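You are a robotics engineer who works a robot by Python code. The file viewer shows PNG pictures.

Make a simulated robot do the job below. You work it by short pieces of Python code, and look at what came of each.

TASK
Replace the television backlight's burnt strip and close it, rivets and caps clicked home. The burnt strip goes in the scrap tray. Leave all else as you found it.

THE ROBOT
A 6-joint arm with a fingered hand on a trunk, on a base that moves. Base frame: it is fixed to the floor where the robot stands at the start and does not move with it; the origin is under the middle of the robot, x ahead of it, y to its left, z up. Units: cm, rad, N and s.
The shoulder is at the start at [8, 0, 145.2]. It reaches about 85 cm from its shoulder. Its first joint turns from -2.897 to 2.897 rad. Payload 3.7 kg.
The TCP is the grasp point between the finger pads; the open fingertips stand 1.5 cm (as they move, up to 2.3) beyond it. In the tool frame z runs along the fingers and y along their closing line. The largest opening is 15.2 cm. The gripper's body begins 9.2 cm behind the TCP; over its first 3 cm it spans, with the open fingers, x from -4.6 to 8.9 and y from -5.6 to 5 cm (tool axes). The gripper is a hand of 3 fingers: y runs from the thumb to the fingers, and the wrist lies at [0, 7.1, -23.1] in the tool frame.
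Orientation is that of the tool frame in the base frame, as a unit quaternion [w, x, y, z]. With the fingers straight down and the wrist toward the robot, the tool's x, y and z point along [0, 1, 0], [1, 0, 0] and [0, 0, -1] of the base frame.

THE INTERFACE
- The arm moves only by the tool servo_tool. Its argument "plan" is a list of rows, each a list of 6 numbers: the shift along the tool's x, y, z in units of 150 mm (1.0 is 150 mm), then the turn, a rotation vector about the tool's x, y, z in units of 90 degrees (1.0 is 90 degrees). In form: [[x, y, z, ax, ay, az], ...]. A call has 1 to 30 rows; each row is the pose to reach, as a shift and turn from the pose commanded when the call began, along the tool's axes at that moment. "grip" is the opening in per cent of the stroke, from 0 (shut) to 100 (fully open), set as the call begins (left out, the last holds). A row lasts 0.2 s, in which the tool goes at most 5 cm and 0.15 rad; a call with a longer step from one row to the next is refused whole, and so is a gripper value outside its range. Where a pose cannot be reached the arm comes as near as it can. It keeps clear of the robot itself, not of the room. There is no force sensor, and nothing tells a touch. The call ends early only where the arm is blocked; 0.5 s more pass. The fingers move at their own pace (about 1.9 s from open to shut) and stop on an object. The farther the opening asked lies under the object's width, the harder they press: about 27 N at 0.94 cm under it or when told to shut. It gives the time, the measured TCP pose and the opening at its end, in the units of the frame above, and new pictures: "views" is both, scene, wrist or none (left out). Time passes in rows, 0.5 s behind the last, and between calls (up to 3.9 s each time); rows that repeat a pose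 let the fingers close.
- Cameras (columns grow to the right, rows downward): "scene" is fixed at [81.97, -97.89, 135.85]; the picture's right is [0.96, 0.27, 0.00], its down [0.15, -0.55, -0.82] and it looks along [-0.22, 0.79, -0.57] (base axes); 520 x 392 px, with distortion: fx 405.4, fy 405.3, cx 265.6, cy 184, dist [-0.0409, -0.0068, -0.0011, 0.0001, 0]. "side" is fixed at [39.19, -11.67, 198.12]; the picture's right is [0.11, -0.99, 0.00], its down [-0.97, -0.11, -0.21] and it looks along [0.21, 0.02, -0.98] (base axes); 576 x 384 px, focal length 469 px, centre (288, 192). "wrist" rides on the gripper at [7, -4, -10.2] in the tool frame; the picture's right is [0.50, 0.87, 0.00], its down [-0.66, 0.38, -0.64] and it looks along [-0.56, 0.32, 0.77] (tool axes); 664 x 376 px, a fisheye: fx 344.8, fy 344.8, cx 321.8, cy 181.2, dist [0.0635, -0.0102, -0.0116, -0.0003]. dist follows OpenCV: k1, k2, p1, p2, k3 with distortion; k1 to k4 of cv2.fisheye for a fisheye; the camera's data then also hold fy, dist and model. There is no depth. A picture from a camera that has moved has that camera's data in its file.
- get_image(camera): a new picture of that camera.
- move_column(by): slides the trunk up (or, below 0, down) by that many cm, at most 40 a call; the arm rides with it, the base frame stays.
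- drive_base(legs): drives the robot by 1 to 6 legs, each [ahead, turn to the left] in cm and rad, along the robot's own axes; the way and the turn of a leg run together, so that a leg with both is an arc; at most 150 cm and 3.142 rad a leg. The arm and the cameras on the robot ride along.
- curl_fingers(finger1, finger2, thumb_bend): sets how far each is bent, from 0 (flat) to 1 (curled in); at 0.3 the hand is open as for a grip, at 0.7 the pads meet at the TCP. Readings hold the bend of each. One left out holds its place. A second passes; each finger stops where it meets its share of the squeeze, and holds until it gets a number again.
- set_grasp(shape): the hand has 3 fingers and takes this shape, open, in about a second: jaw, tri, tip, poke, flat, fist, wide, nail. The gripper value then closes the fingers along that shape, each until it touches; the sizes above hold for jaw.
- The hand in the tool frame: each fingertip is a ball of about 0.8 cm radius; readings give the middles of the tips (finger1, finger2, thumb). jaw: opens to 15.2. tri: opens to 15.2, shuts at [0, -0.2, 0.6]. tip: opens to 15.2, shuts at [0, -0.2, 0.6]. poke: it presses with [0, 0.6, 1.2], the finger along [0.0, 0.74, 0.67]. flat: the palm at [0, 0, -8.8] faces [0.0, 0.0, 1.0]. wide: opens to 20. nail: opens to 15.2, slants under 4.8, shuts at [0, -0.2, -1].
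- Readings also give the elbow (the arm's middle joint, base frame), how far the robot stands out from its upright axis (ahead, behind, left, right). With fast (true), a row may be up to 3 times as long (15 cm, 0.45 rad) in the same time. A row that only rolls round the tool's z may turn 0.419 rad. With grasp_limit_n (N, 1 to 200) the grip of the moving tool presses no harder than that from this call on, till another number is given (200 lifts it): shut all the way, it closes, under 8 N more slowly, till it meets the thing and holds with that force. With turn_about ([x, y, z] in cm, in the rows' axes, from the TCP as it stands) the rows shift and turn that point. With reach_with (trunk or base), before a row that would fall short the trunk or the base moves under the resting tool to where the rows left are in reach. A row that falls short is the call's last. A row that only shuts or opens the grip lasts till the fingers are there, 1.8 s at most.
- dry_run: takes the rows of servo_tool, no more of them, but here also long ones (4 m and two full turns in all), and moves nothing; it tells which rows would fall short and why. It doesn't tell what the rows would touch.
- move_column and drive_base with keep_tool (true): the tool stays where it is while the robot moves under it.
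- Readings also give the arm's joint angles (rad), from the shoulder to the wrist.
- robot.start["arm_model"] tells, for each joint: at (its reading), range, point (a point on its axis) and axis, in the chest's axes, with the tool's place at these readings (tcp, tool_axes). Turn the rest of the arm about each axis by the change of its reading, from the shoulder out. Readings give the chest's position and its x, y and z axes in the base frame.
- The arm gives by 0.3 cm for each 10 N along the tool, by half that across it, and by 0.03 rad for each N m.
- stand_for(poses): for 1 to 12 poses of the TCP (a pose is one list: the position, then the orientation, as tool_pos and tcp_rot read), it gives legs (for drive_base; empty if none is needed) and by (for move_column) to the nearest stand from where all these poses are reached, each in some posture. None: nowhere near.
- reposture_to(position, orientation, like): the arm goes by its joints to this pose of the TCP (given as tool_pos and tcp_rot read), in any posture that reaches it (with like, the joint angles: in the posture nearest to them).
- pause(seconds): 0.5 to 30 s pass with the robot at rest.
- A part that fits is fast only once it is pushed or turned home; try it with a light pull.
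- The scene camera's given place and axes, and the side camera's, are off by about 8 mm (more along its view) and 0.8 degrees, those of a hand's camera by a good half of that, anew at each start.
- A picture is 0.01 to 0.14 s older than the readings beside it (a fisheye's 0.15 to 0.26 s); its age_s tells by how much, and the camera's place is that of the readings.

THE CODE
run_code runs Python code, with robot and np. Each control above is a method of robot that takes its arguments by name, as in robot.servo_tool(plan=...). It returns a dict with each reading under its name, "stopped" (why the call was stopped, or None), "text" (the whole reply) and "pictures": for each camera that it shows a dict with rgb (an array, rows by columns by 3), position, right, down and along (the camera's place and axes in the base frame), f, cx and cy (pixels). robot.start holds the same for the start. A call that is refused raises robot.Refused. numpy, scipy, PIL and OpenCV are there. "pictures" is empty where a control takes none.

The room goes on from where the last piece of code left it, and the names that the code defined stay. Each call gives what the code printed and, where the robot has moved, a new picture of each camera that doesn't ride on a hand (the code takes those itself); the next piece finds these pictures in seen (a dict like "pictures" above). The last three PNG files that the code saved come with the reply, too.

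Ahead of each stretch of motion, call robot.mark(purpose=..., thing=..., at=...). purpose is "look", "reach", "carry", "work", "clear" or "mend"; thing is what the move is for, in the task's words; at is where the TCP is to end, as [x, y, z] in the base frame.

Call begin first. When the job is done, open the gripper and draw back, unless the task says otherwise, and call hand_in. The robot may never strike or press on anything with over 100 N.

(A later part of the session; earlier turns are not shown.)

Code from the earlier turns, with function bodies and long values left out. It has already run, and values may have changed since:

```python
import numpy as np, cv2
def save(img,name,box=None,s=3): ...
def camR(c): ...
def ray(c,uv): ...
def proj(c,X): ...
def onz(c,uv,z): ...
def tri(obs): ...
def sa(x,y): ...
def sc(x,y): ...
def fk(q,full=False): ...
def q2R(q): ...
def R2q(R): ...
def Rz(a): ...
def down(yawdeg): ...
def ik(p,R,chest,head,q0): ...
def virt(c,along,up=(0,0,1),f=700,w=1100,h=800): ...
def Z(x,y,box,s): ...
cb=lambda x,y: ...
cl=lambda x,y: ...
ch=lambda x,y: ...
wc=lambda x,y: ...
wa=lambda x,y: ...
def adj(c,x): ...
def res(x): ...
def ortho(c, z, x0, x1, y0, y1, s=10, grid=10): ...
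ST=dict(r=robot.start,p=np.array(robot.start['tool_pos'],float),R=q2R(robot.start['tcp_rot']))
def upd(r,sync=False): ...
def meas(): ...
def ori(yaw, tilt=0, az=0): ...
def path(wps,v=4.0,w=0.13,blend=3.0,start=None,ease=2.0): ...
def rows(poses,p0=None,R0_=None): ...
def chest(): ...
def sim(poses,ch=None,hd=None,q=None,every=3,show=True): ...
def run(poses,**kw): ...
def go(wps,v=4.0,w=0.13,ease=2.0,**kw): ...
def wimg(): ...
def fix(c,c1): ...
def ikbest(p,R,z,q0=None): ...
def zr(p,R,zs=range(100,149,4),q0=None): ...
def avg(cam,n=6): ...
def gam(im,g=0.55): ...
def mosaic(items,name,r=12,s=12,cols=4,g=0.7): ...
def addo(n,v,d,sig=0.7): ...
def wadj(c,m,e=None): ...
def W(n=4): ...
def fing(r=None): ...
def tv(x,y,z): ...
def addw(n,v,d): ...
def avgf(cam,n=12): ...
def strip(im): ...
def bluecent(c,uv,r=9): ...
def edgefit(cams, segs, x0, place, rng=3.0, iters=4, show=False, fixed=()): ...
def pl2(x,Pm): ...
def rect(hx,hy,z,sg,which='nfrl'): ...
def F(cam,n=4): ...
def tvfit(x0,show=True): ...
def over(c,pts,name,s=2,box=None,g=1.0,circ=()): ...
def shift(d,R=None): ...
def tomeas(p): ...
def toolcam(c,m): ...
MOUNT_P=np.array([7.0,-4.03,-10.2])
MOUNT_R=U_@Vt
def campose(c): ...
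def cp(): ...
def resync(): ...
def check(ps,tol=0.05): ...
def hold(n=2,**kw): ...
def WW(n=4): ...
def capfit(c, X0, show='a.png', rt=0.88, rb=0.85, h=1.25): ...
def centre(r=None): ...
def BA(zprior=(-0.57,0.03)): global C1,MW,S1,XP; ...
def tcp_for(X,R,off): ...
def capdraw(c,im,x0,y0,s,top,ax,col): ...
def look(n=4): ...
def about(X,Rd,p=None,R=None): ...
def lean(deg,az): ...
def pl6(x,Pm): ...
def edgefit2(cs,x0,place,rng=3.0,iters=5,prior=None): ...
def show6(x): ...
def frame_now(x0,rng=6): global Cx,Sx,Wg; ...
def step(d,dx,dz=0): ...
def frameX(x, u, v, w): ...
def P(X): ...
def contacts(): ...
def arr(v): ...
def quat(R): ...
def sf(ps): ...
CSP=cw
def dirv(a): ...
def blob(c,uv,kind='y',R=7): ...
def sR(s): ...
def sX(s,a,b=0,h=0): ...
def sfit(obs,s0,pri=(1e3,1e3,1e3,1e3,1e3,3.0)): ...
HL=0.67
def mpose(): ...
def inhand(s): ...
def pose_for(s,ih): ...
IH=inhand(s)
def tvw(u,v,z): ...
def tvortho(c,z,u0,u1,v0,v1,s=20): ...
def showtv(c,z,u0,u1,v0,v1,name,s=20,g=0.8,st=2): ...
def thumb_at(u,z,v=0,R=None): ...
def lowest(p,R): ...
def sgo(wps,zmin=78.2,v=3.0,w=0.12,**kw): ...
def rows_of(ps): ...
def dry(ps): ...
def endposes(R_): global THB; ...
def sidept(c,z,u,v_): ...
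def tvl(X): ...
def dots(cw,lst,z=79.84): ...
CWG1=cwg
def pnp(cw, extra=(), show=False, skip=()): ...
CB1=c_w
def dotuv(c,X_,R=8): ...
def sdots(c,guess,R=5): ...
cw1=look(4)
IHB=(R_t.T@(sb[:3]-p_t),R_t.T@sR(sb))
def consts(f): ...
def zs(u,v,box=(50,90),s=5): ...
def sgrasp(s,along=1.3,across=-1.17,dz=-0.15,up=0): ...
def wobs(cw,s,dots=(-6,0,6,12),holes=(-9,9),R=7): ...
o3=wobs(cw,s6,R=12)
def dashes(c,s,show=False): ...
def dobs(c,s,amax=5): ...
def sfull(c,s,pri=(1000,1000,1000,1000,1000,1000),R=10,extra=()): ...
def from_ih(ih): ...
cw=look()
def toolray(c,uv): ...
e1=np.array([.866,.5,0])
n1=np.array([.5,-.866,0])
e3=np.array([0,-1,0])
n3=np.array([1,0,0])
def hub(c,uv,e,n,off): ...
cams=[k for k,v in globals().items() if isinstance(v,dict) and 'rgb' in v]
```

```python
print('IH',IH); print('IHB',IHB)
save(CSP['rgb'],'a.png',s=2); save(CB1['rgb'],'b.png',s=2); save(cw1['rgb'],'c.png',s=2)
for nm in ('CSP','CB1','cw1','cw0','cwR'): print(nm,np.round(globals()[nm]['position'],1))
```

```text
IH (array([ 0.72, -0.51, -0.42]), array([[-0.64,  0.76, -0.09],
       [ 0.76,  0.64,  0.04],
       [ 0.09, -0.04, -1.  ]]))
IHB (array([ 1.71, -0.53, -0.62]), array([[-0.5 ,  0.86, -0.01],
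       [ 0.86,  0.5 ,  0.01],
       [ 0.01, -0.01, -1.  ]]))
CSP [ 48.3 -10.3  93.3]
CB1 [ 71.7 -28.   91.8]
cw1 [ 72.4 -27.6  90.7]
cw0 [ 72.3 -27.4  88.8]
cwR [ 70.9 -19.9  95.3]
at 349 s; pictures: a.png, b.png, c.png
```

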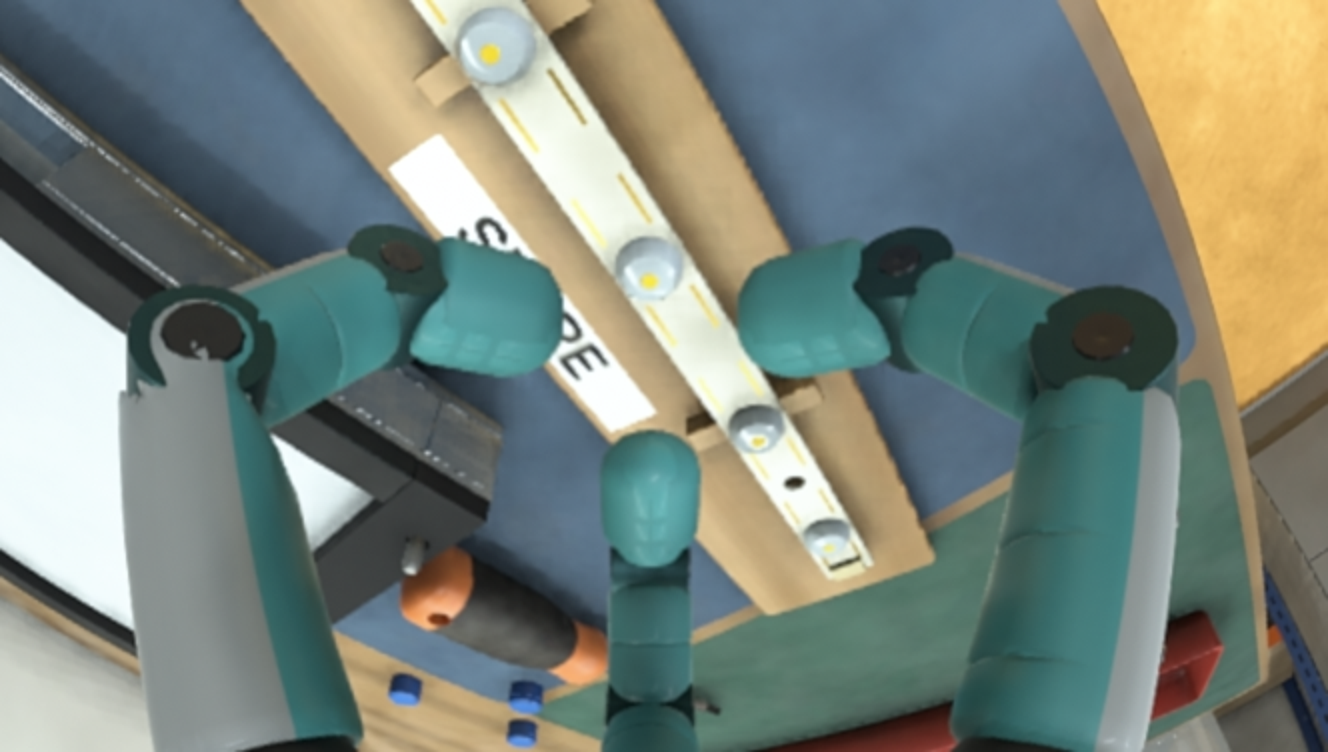

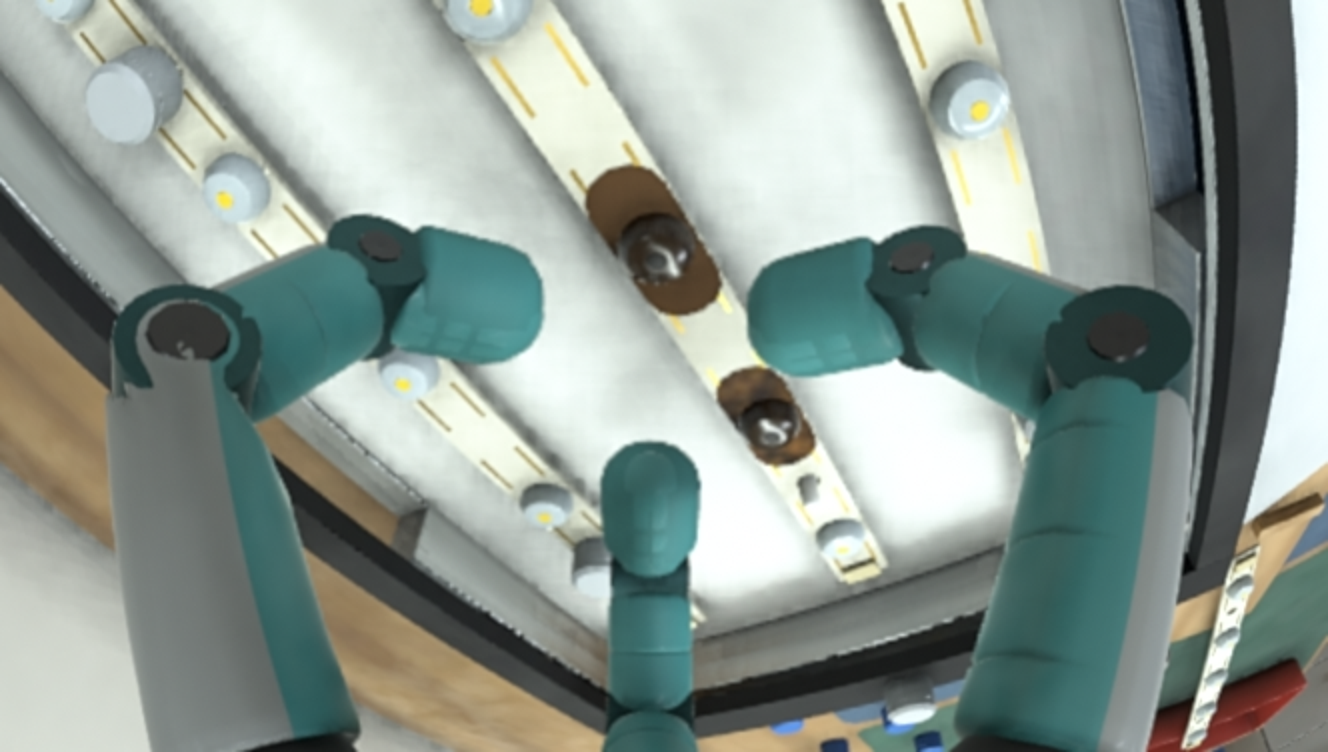

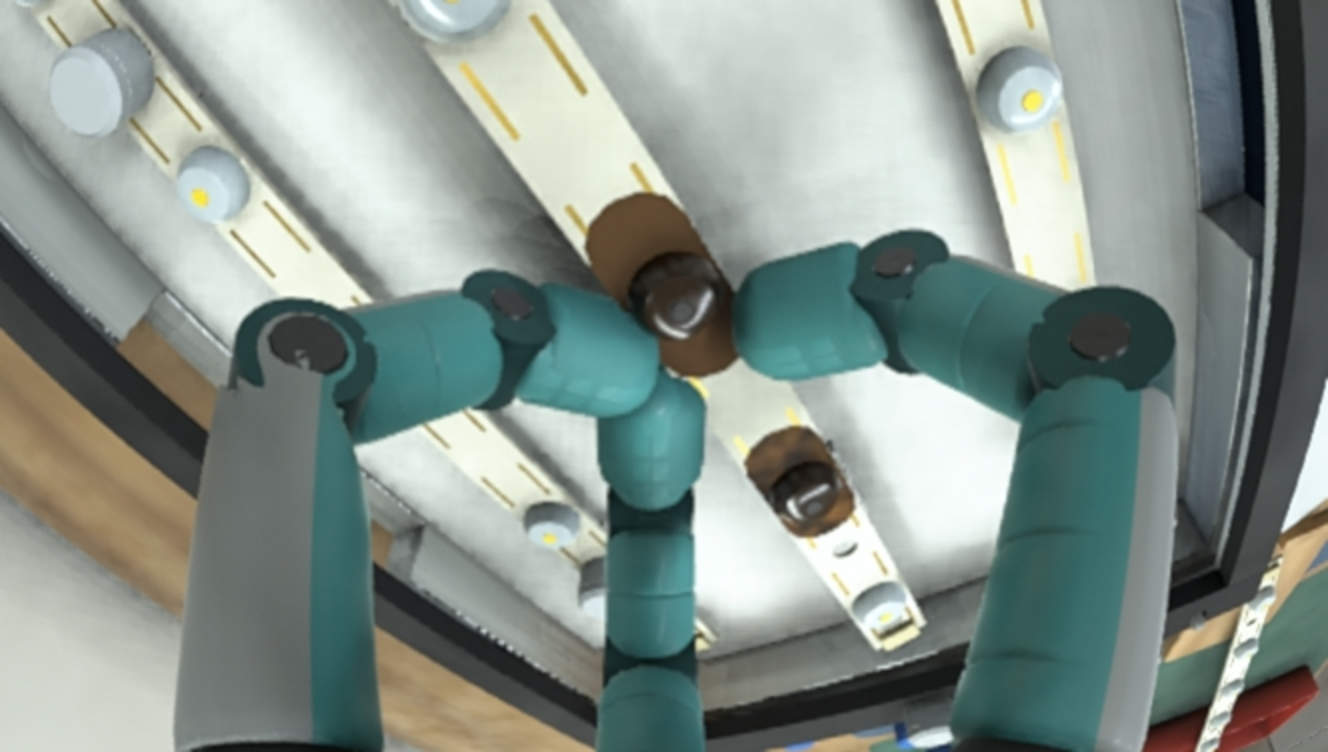

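```python
s9=np.array([57.16,19.27,80.25,100.0,4.3,0])
def jgrasp(s,along=-2.1,across=-0.7,h=0.15,up=0):
    # h: strip mid-plane above the tip centres
    s=np.array(s,float).copy(); s[5]=0
    Rs=sR(s); R=Rs@down(30)
    return s[:3]+Rs@np.array([along,across,-0.1-h+0.6+up]),R
pg,Rg=jgrasp(s9); pa,Ra=jgrasp(s9,up=3.6)
print(pg,pa)
p0=ST['p']+np.array([-0.15,0,2.2])
ps=path([(p0,ST['R']),(pa,Ra)],v=2.0,w=0.1); print(dry(ps+[(pg,Rg)]))
robot.mark(purpose='mend',thing='spare strip',at=[float(v) for v in np.round(pg,1)])
go([(p0,ST['R']),(pa,Ra)],v=2.0,w=0.1)
upd(robot.set_grasp(shape='jaw'))
print(ST['r']['tool_pos'],ST['r']['fingertips'])
hold(1,grip=33,grasp_limit_n=200)
cw=look(); save(cw['rgb'],'c.png',s=2)
print(ST['r']['tool_pos'],ST['r']['fingertips'],ST['r']['finger_gap'])
s10=sfull(cw,s9,R=9)
```

```text
[58.22 17.3  80.44] [58.26 17.04 84.03]
every row is in reach
fingertips at the last pose, as now bent (base frame): [[55.1, 16.7, 81.3], [59.3, 20.3, 81.4], [60.3, 14.8, 81.1]]
t 350.5 at [58.56 17.06 83.9 ] err [ 0.3   0.02 -0.13] rot 0.010 gap 4.87 q [-1.07  0.51  1.46 -0.67 -1.87 -1.76]
[58.54, 17.07, 83.88] [[7.11, 4.12, 0.68], [-7.03, 4.11, 0.66], [0.05, -8.18, 0.69]]
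t 353.7 at [58.55 17.07 83.87] err [ 0.29  0.03 -0.16] rot 0.010 gap 4.95 q [-1.07  0.51  1.46 -0.67 -1.87 -1.76]
[58.55, 17.07, 83.87] [[2.83, 1.63, 0.65], [-2.87, 1.67, 0.54], [0.01, -3.43, 0.58]] 4.99
strip [ 57.27  19.58  80.11 100.23   4.56  -1.26] res [ 0.3  0.7 -0.3 -0.1 -0.1 -0.2 -0.3 -0.2  0.1  0.3 -0.2 -0.7 -0.6 -0.8  0.8  0.8  0.2  0.5 -0.5 -0.8  0.3  0.1  0.2  0.5]
strip [ 57.27  19.57  80.13 100.21   4.5   -1.9 ] res [ 0.4  0.7 -0.1 -0.1 -0.  -0.2 -0.2 -0.2  0.1  0.3 -0.4 -0.9 -0.6 -0.8  0.9  1.1  0.3  0.6 -0.3 -0.8 -0.5 -0.7  0.3  0.3  0.2  0.6]
13 [(-6, 0), (0, 0), (6, 0), (12, 0), (9, 0), (-4.4, -0.6), (-4.4, 0.6), (-1.6, -0.6), (-1.6, 0.6), (1.6, -0.6), (1.6, 0.6), (4.4, -0.6), (4.4, 0.6)]
at 354 s; pictures: scene, side, c.png
```

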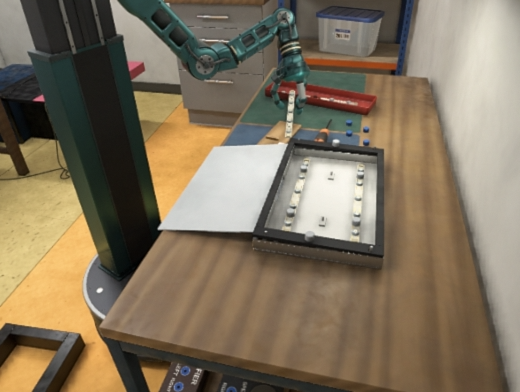

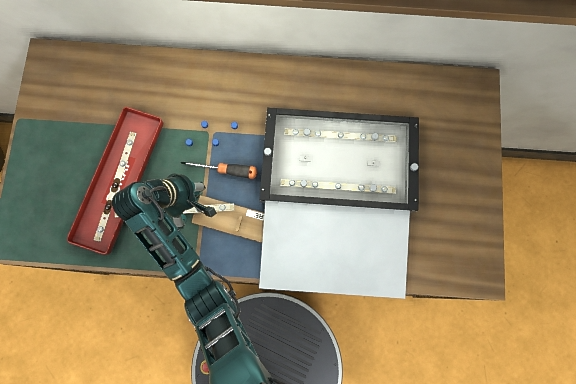

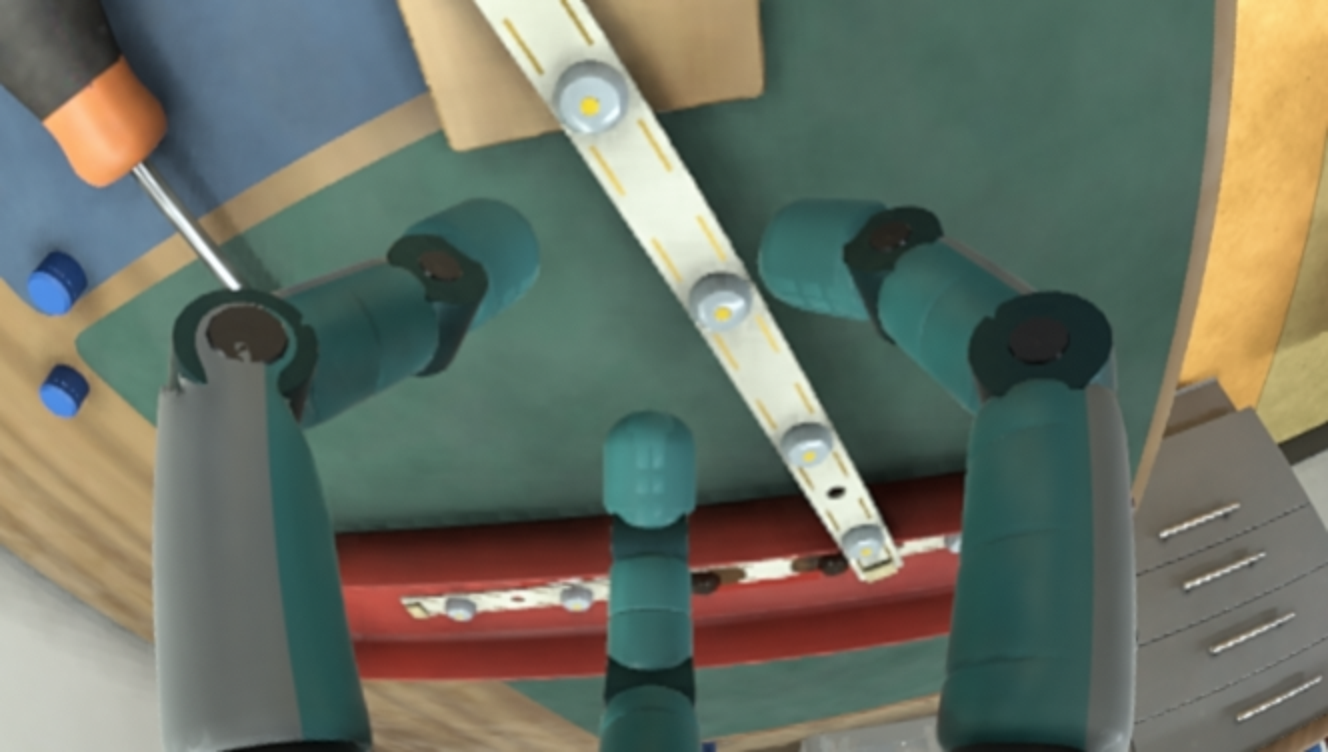

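```python
s10=np.array([57.22,19.42,80.19,100.1,4.4,0])
pg,Rg=jgrasp(s10)
robot.mark(purpose='reach',thing='spare strip',at=[float(v) for v in np.round(pg,1)])
go([(pg+np.array([-0.05,0,0.08]),Rg)],v=1.0)
cw=look(); save(cw['rgb'],'c.png',s=2)
def tipsrel(s):
    pm,Rm=mpose()
    for t in ST['r']['fingertips']:
        X=pm+Rm@np.array(t); print('  tip',np.round(sR(s).T@(X-s[:3]),2))
s11=sfull(cw,s10,R=9,pri=(1000,1000,1000,1000,1000,1)); print(inhand(s11)); tipsrel(s11)
```

```text
t 355.7 at [58.31 17.38 80.27] err [ 0.08 -0.07 -0.19] rot 0.009 gap 4.99 q [-1.08  0.49  1.35 -0.65 -1.78 -1.68]
strip [ 57.25  19.37  80.09 100.14   4.16  -1.02] res [-0.2  0.4 -0.1  0.  -0.4 -0.1 -0.2 -0.2  0.2  0.3  0.2 -0.2 -0.6 -0.9  0.8  0.7  0.6  0.9 -0.6 -1.1 -0.5 -0.8  0.5  0.4  0.3  0.5]
strip [ 57.25  19.38  80.07 100.16   4.23  -1.16] res [-0.1  0.4 -0.1 -0.1 -0.4 -0.2 -0.2 -0.3  0.2  0.3  0.2 -0.3 -0.7 -0.9  0.8  0.6  0.5  0.8 -0.4 -0.2 -0.5 -0.9  0.5  0.4  0.2  0.5]
13 [(-6, 0), (0, 0), (6, 0), (12, 0), (9, 0), (-4.4, -0.6), (-4.4, 0.6), (-1.6, -0.6), (-1.6, 0.6), (1.6, -0.6), (1.6, 0.6), (4.4, -0.6), (4.4, 0.6)]
(array([-0.46,  2.2 ,  0.41]), array([[-0.5 ,  0.86,  0.01],
       [ 0.86,  0.5 ,  0.01],
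       [ 0.01,  0.01, -1.  ]]))
  tip [-2.14  2.56 -0.22]
  tip [ 0.75 -2.35 -0.16]
  tip [-5.1  -2.42 -0.25]
at 356 s; pictures: scene, side, c.png
```

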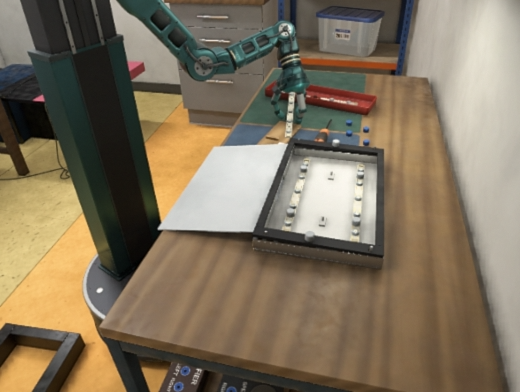

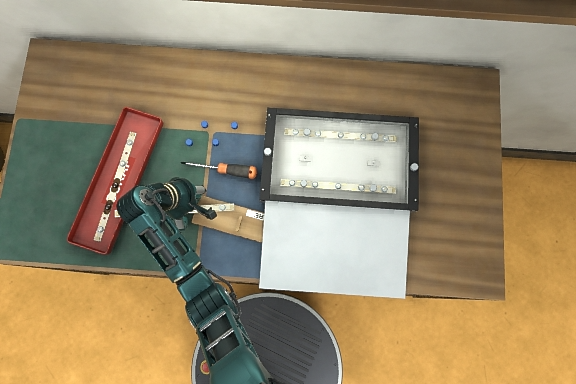

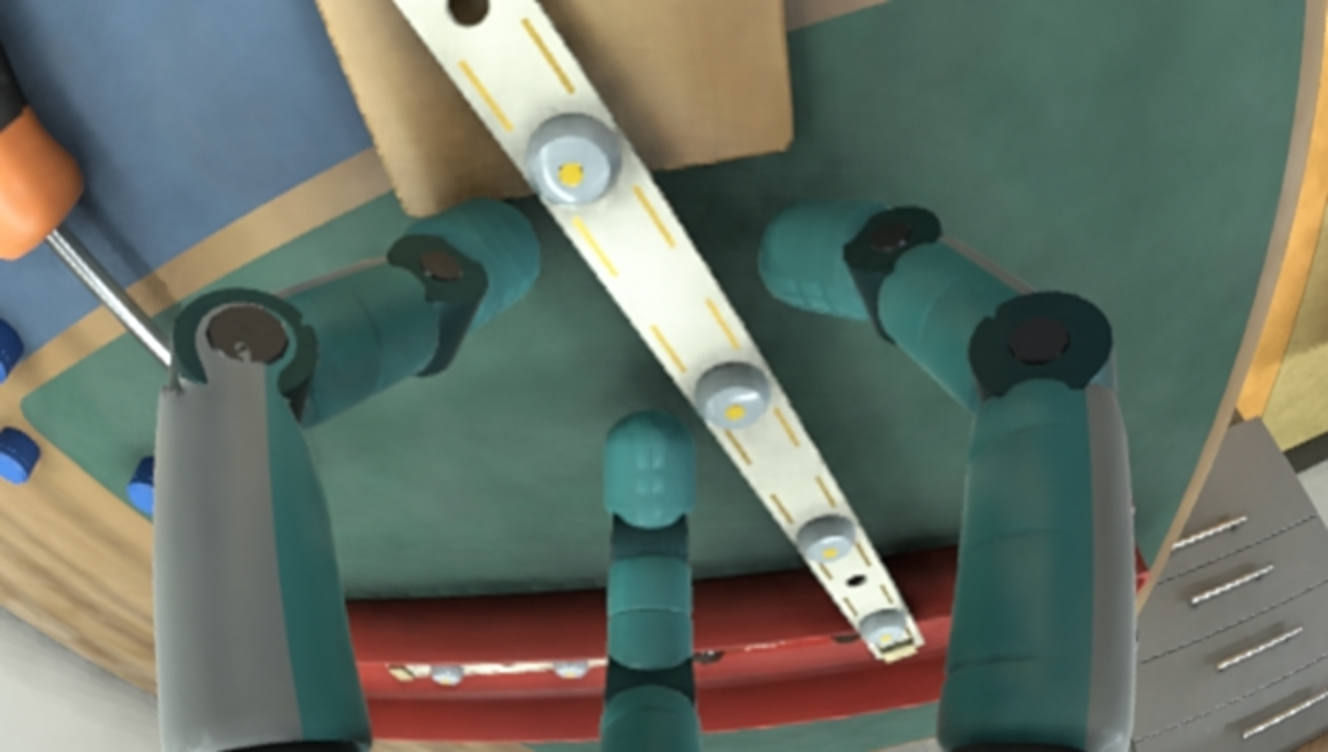

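```python
hold(8,grip=12,grasp_limit_n=3)
print(ST['r']['fingertips'],ST['r']['finger_gap'])
cw=look(); save(cw['rgb'],'c.png',s=2)
print(ST['r']['fingertips'],ST['r']['finger_gap'])
s12=sfull(cw,s11,R=9); print(inhand(s12)); tipsrel(s12)
```

```text
t 358.4 at [58.32 17.38 80.31] err [ 0.09 -0.07 -0.15] rot 0.009 gap 1.68 q [-1.08  0.49  1.35 -0.65 -1.78 -1.68]
[[1.46, 0.81, 0.62], [-1.51, 0.92, 0.59], [0.02, -1.85, 0.69]] 1.68
[[1.5, 0.85, 0.66], [-1.51, 0.92, 0.59], [0.02, -1.85, 0.69]] 1.69
strip [57.13 19.11 80.56 99.61  1.57 19.68] res [-2.4  1.5  3.  -1.7  4.6 -6.1 -5.4  0.1 -0.1  6.5]
strip [57.09 19.06 80.64 99.38  1.41 22.95] res [-2.4  1.4  3.1 -1.8  4.4 -6.1 -4.8 -0.8 -0.5  7.5]
5 [(-6, 0), (0, 0), (6, 0), (12, 0), (9, 0)]
(array([-0.16,  2.1 , -0.19]), array([[-0.51,  0.78, -0.37],
       [ 0.86,  0.49, -0.16],
       [ 0.06, -0.39, -0.92]]))
  tip [-1.87  0.34 -1.19]
  tip [-0.27 -1.93 -0.04]
  tip [-3.43 -2.15 -0.26]
at 359 s; pictures: scene, side, c.png
```

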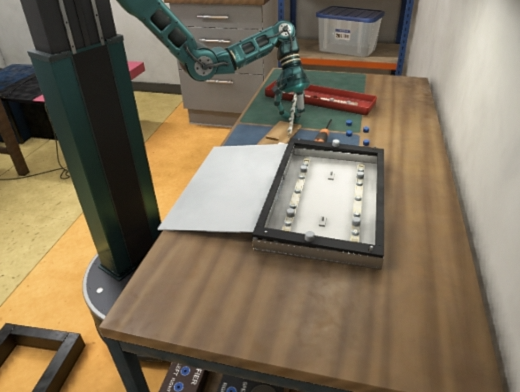

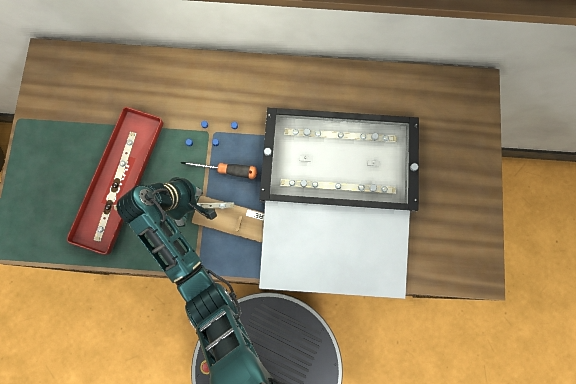

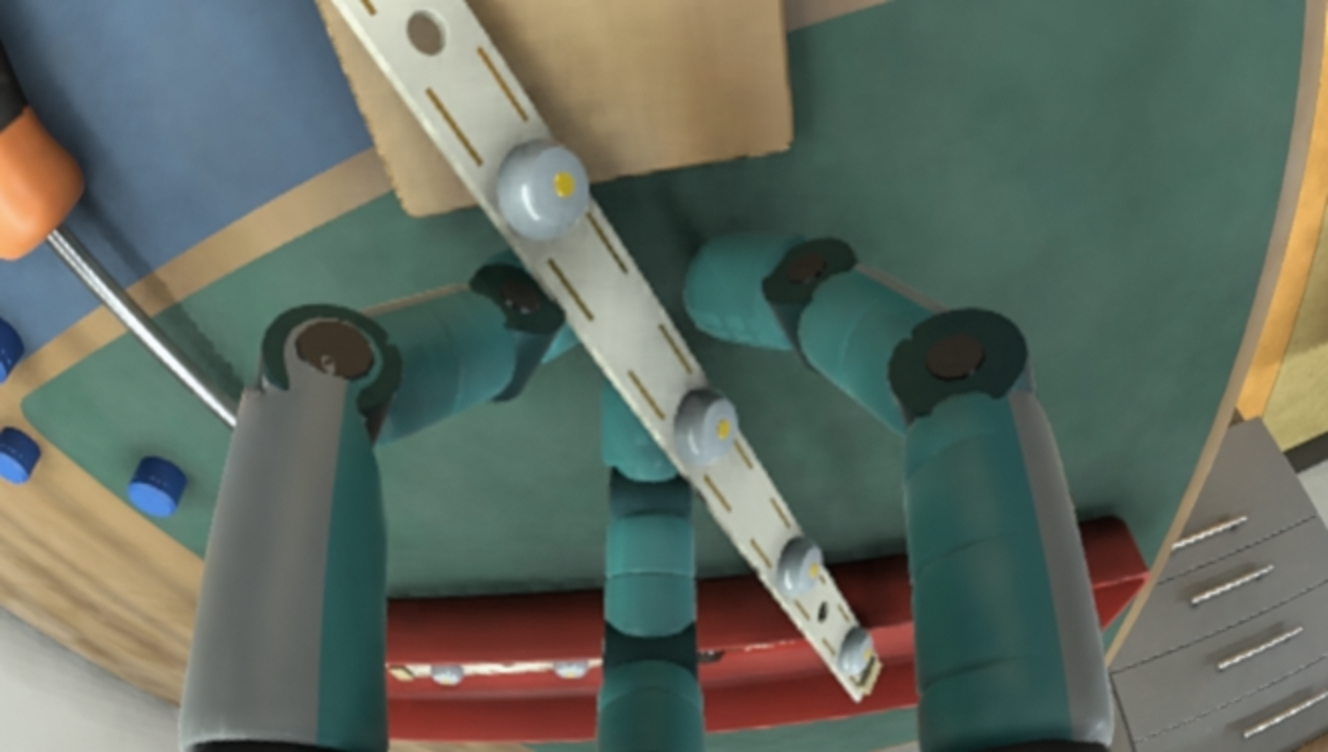

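```python
o4=[(cw,np.ravel(blob(cw,(564/2,185/2),'y',8)),(-6,0,HL)),(cw,np.ravel(blob(cw,(723/2,429/2),'y',6)),(0,0,HL)),(cw,np.ravel(blob(cw,(814/2,571/2),'y',4)),(6,0,HL)),(cw,np.ravel(blob(cw,(426/2,32/2),'k',14)),(-9,0,0)),(cw,np.ravel(blob(cw,(822/2,610/2),'k',6)),(9,0,0))]
for o in o4: print(o[1])
s12=sfit(o4,np.array([58,19.4,81,100,4,-60]),pri=(1000,1000,1000,1000,1000,1000))
s12=sfit(o4+dobs(cw,s12,amax=8),s12,pri=(1000,1000,1000,1000,1000,1000))
print(inhand(s12)); tipsrel(s12)
for a in (-15,-9,-3.6,-2,-0.5,11.6,15):
    print(a,np.round(sX(s12,a,0.9,-0.2),2),np.round(sX(s12,a,-0.9,-0.2),2))
pm,Rm=mpose()
for t in ST['r']['fingertips']: print(np.round(pm+Rm@np.array(t),2))
cs=F('side'); save(cs['rgb'],'a.png',box=(80,140,290,270),s=6)
cc=F('scene'); save(cc['rgb'],'b.png',box=(250,50,380,160),s=8)
CROLL=cw
```

```text
[281.57  91.73]
[361.41 214.2 ]
[406.68 284.84]
[212.13  16.65]
[410.74 305.92]
strip [ 58.11  19.4   80.82  98.11   4.2  -62.33] res [ 0.1  0.3 -0.1 -0.1 -0.2 -0.3 -0.  -0.2  0.3  0.3]
strip [ 58.05  19.33  80.86  98.02   3.95 -58.61] res [ 0.1 -0.5  0.4  0.   0.2 -0.1  0.1 -2.7  0.7 -0.4  0.6  2.   0.6  2.1 -1.7 -1.4  0.3  1.  -0.6  0.  -0.5 -0. ]
(array([-1.08,  1.69, -0.39]), array([[-0.53,  0.45,  0.72],
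       [ 0.85,  0.27,  0.46],
       [ 0.01,  0.85, -0.52]]))
  tip [-2.07  1.83  0.91]
  tip [-0.41  0.44 -1.18]
  tip [-3.56  0.46 -1.41]
-15 [59.84  4.53 78.95] [60.78  4.55 80.49]
-9 [59.   10.45 79.37] [59.94 10.48 80.9 ]
-3.6 [58.25 15.79 79.74] [59.19 15.81 81.27]
-2 [58.03 17.37 79.85] [58.97 17.39 81.38]
-0.5 [57.82 18.85 79.95] [58.76 18.88 81.49]
11.6 [56.14 30.8  80.79] [57.08 30.83 82.32]
15 [55.66 34.16 81.02] [56.61 34.19 82.55]
[56.62 17.11 79.63]
[58.87 19.1  79.84]
[59.49 16.02 79.49]
at 359 s; pictures: a.png, b.png
```

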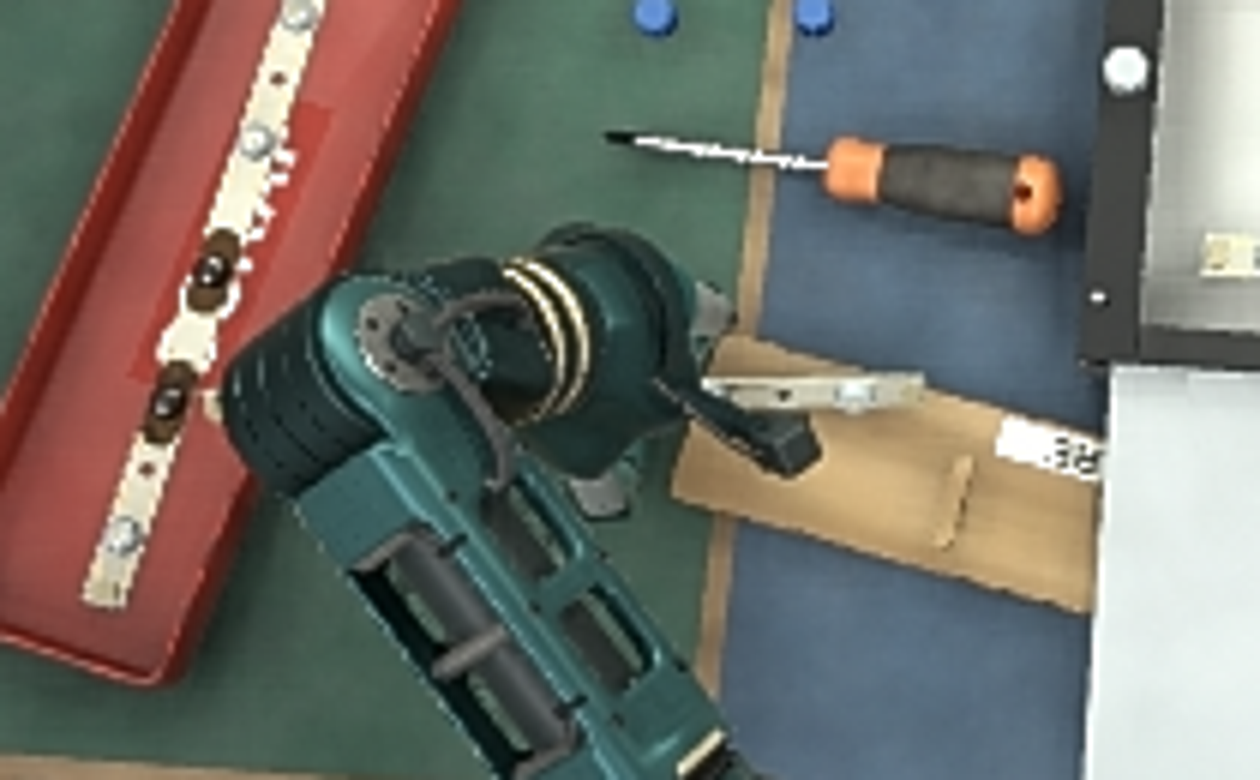

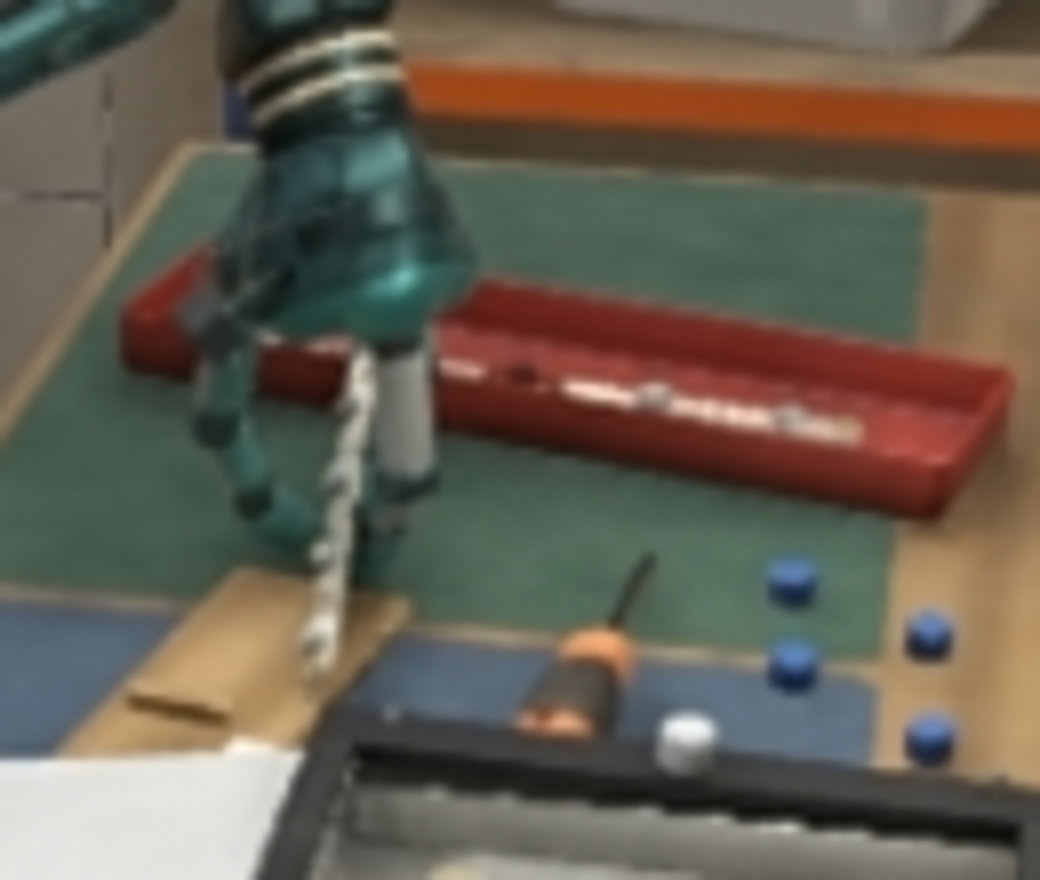

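```python
from PIL import Image, ImageDraw
print(MW, globals().get('CAL'))
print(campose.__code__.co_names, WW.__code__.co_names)
def tipover(c,tips,pR,name,box=(150,60,510,300),s=4,rads=(0.8,1.0)):
    im=Image.fromarray(gam(c['rgb'],0.65).astype(np.uint8)).crop(box).resize(((box[2]-box[0])*s,(box[3]-box[1])*s),Image.BICUBIC)
    d=ImageDraw.Draw(im); pm,Rm=pR
    for t in tips:
        X=pm+Rm@np.array(t); v=X-np.array(c['position']); D=np.linalg.norm(v); v/=D
        a=np.cross(v,[1,0,0]); a/=np.linalg.norm(a); b=np.cross(v,a)
        for rad,col in zip(rads,('red','yellow')):
            th=np.linspace(0,2*np.pi,50); P_=X-v*rad*rad/D+rad*np.sqrt(1-(rad/D)**2)*(np.outer(np.cos(th),a)+np.outer(np.sin(th),b))
            uv=np.array(proj(c,P_)).reshape(-1,2)
            d.line([tuple((q+.5-np.array(box[:2]))*s) for q in uv],fill=col,width=1)
    im.save(name)
pm,Rm=mpose()
print(Rm.T@(np.array(cw['position'])-pm))
print(Rm.T@np.array([cw['right'],cw['down'],cw['along']]).T)
tipover(cw,ST['r']['fingertips'],(pm,Rm),'a.png')
# nail picture of the first grip: same mount, use its picture with present camera pose
c_=dict(cw); c_['rgb']=o3[0][0]['rgb']
tipover(c_,[[2.8,1.6,-1.0],[-2.8,1.6,-1.0],[0,-3.22,-1.0]],(pm,Rm),'b.png')
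```

```text
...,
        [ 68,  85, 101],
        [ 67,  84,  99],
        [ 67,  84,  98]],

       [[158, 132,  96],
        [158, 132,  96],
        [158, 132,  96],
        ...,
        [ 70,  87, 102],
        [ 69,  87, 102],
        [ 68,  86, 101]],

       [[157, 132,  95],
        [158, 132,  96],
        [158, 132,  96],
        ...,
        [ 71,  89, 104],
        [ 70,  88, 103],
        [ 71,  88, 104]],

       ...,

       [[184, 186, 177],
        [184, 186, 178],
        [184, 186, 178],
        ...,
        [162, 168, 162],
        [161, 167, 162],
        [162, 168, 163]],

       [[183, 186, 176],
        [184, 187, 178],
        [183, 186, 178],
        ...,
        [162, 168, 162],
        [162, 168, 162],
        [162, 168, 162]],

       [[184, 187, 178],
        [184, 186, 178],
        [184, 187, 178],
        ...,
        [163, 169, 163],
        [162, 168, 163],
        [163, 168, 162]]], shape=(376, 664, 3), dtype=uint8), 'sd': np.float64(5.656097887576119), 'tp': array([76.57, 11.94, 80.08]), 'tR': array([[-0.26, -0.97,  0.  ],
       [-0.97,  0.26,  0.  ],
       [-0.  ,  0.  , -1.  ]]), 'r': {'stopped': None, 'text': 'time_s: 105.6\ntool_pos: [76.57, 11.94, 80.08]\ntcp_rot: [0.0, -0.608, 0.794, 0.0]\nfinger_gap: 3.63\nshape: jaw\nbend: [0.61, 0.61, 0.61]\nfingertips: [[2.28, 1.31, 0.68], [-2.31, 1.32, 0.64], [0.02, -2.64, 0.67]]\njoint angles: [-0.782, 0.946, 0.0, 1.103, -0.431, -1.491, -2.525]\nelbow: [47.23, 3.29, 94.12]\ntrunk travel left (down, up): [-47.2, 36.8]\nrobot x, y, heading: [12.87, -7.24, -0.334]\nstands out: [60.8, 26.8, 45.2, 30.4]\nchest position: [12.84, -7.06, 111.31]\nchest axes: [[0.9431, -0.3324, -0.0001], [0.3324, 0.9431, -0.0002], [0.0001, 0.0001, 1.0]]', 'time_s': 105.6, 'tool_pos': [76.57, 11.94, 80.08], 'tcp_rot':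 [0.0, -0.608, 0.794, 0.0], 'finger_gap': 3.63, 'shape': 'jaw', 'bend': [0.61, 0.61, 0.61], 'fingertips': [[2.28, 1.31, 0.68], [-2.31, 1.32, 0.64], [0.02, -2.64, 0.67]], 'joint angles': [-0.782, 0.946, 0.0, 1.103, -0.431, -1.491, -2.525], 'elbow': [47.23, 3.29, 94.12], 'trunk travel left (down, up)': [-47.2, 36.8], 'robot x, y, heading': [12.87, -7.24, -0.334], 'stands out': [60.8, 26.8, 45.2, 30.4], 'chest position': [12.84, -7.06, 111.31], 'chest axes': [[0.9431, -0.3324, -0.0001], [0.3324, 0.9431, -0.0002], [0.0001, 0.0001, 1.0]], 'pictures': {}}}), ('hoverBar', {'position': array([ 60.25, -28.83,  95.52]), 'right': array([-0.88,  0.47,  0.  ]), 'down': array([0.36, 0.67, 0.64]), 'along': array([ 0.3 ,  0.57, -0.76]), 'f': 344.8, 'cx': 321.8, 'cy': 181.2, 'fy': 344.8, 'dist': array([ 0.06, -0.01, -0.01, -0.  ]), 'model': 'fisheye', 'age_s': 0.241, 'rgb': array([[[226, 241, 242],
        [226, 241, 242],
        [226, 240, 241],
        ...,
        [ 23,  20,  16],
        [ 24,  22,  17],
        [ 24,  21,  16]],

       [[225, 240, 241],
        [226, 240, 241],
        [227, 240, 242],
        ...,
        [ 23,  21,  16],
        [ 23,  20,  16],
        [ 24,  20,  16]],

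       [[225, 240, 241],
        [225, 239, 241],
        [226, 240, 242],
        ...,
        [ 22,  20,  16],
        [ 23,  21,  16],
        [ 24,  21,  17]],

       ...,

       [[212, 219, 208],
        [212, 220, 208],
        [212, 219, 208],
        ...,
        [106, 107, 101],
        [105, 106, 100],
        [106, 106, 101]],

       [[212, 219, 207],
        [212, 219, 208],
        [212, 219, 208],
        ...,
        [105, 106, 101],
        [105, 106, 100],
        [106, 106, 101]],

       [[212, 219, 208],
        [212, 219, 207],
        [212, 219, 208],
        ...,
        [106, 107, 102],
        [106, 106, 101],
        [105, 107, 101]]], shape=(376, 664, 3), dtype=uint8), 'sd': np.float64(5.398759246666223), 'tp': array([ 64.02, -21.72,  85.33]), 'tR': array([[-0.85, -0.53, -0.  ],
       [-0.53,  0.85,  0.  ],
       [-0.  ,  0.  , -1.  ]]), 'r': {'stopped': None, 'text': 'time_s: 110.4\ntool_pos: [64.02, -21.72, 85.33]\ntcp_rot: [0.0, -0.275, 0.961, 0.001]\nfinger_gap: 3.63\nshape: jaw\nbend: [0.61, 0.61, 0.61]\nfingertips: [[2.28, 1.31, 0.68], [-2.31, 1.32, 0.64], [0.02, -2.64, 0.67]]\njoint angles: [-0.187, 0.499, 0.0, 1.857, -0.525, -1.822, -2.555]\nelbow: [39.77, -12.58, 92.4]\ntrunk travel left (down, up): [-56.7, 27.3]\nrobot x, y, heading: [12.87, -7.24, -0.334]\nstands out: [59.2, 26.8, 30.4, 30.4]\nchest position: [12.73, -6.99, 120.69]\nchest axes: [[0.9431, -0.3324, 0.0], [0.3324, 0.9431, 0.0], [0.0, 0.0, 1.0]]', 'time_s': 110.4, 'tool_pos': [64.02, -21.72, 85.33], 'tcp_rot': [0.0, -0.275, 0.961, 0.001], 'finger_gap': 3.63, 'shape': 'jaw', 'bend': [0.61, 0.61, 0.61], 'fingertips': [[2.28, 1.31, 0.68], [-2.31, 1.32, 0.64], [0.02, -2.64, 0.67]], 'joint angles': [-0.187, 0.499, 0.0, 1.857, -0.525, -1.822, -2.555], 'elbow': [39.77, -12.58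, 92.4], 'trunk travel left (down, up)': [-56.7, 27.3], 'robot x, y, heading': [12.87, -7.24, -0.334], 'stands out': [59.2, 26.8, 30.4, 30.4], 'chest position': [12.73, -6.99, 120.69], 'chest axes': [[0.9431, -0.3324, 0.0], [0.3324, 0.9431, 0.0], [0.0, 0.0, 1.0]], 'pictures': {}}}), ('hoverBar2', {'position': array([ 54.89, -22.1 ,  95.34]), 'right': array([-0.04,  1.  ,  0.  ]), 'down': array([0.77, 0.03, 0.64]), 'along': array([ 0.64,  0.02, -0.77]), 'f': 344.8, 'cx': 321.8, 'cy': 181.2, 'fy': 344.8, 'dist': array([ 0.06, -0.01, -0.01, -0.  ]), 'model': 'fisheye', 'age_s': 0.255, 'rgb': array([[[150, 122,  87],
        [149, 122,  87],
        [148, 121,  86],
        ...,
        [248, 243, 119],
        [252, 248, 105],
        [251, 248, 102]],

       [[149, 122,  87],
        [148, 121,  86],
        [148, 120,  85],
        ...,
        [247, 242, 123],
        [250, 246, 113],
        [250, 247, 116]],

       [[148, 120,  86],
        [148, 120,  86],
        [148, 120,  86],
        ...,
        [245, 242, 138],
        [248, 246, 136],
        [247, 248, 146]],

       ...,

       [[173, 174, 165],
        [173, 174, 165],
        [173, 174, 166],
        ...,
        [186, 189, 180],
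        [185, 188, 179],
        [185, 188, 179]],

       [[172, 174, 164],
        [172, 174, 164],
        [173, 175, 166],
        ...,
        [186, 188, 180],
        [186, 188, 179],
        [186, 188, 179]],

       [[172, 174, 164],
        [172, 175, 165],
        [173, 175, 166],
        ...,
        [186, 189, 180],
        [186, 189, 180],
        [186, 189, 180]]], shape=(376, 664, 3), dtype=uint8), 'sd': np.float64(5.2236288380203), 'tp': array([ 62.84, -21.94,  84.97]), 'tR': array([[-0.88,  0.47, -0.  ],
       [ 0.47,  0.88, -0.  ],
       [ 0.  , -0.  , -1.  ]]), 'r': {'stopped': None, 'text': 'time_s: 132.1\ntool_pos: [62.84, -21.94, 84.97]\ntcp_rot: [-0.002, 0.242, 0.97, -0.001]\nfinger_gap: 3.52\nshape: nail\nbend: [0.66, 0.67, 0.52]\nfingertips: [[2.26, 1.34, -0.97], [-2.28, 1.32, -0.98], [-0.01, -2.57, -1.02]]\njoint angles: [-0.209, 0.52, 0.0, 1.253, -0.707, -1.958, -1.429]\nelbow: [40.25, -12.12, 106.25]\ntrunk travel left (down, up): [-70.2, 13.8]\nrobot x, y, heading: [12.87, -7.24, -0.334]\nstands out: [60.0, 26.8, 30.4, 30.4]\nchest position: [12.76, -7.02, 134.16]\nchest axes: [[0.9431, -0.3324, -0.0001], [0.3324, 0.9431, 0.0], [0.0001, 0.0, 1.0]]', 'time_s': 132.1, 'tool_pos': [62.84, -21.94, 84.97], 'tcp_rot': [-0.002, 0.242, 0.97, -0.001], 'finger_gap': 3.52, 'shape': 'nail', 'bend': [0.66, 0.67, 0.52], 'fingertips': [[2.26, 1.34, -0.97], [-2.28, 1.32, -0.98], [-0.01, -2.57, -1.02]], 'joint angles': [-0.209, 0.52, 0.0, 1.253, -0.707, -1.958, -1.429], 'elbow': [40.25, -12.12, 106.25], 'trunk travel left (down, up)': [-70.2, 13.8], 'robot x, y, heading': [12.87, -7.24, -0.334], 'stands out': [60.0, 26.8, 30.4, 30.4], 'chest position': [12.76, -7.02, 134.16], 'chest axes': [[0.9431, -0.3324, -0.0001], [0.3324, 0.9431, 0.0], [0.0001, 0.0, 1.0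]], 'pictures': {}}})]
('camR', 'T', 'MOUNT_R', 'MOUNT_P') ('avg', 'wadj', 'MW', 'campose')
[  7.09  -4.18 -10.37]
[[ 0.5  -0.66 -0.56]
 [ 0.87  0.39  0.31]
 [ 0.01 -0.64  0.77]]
at 359 s; pictures: a.png, b.png
```

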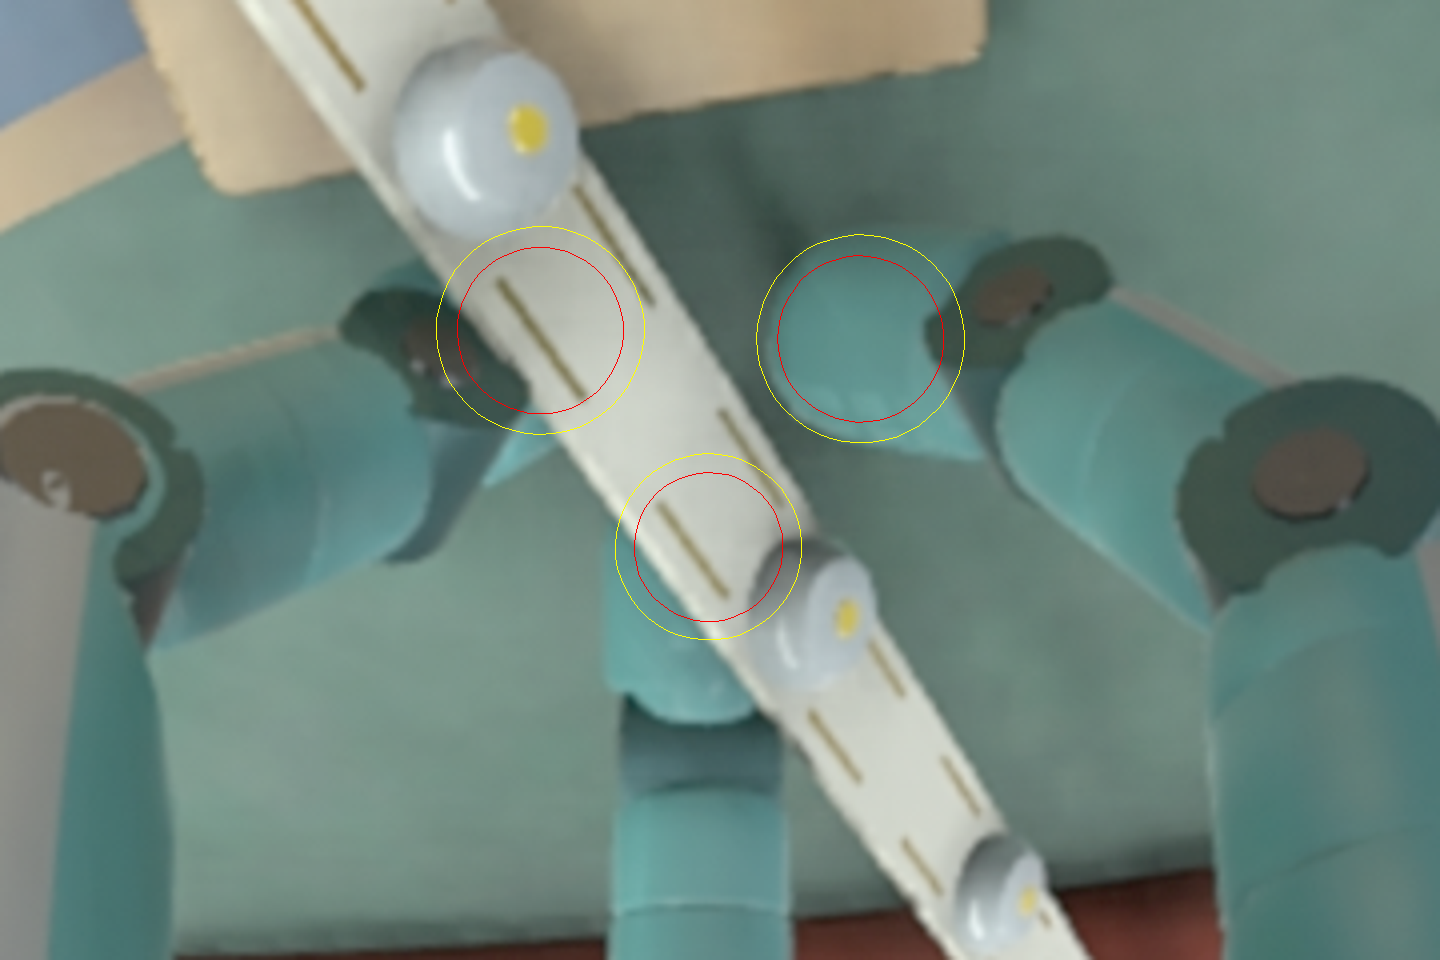

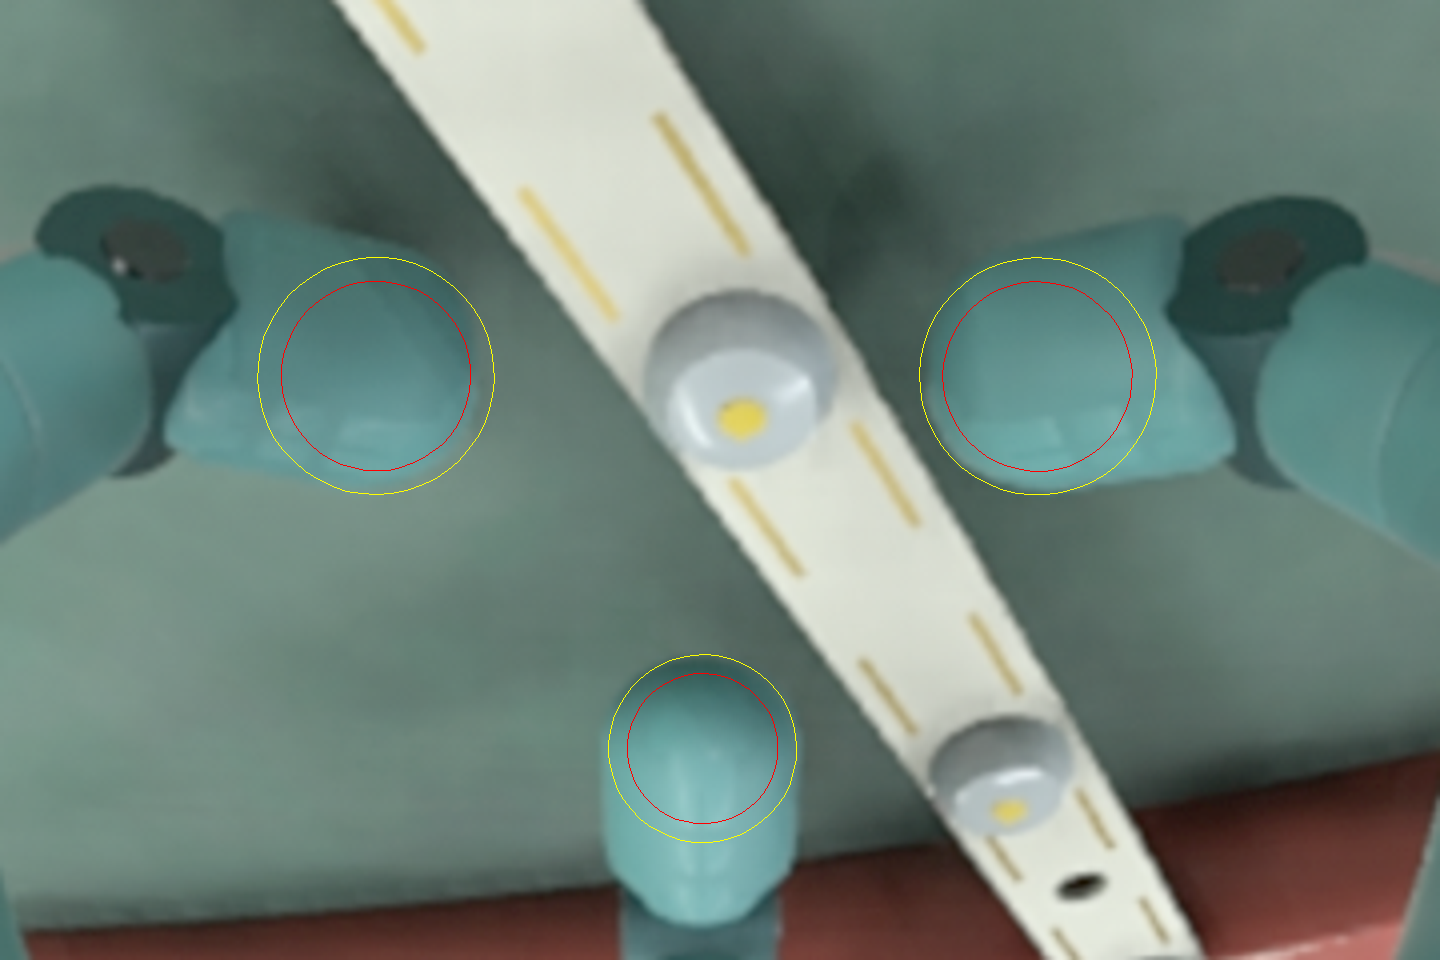

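```python
robot.mark(purpose='mend',thing='spare strip',at=[59.0,17.4,80.4])
go([(ST['p']+np.array([0.5,0.08,0]),ST['R'])],v=0.25,grip=50)
cw=look(); save(cw['rgb'],'c.png',s=2)
print(ST['r']['fingertips'],ST['r']['finger_gap'])
cs=F('side'); save(cs['rgb'],'a.png',box=(80,140,290,270),s=6)
```

```text
t 361.0 at [58.74 17.56 80.27] err [ 0.01  0.03 -0.19] rot 0.008 gap 7.67 q [-1.07  0.51  1.33 -0.65 -1.77 -1.68]
[[3.93, 2.25, 0.63], [-3.98, 2.27, 0.63], [0.02, -4.68, 0.71]] 7.61
at 362 s; pictures: scene, side, c.png, a.png
```

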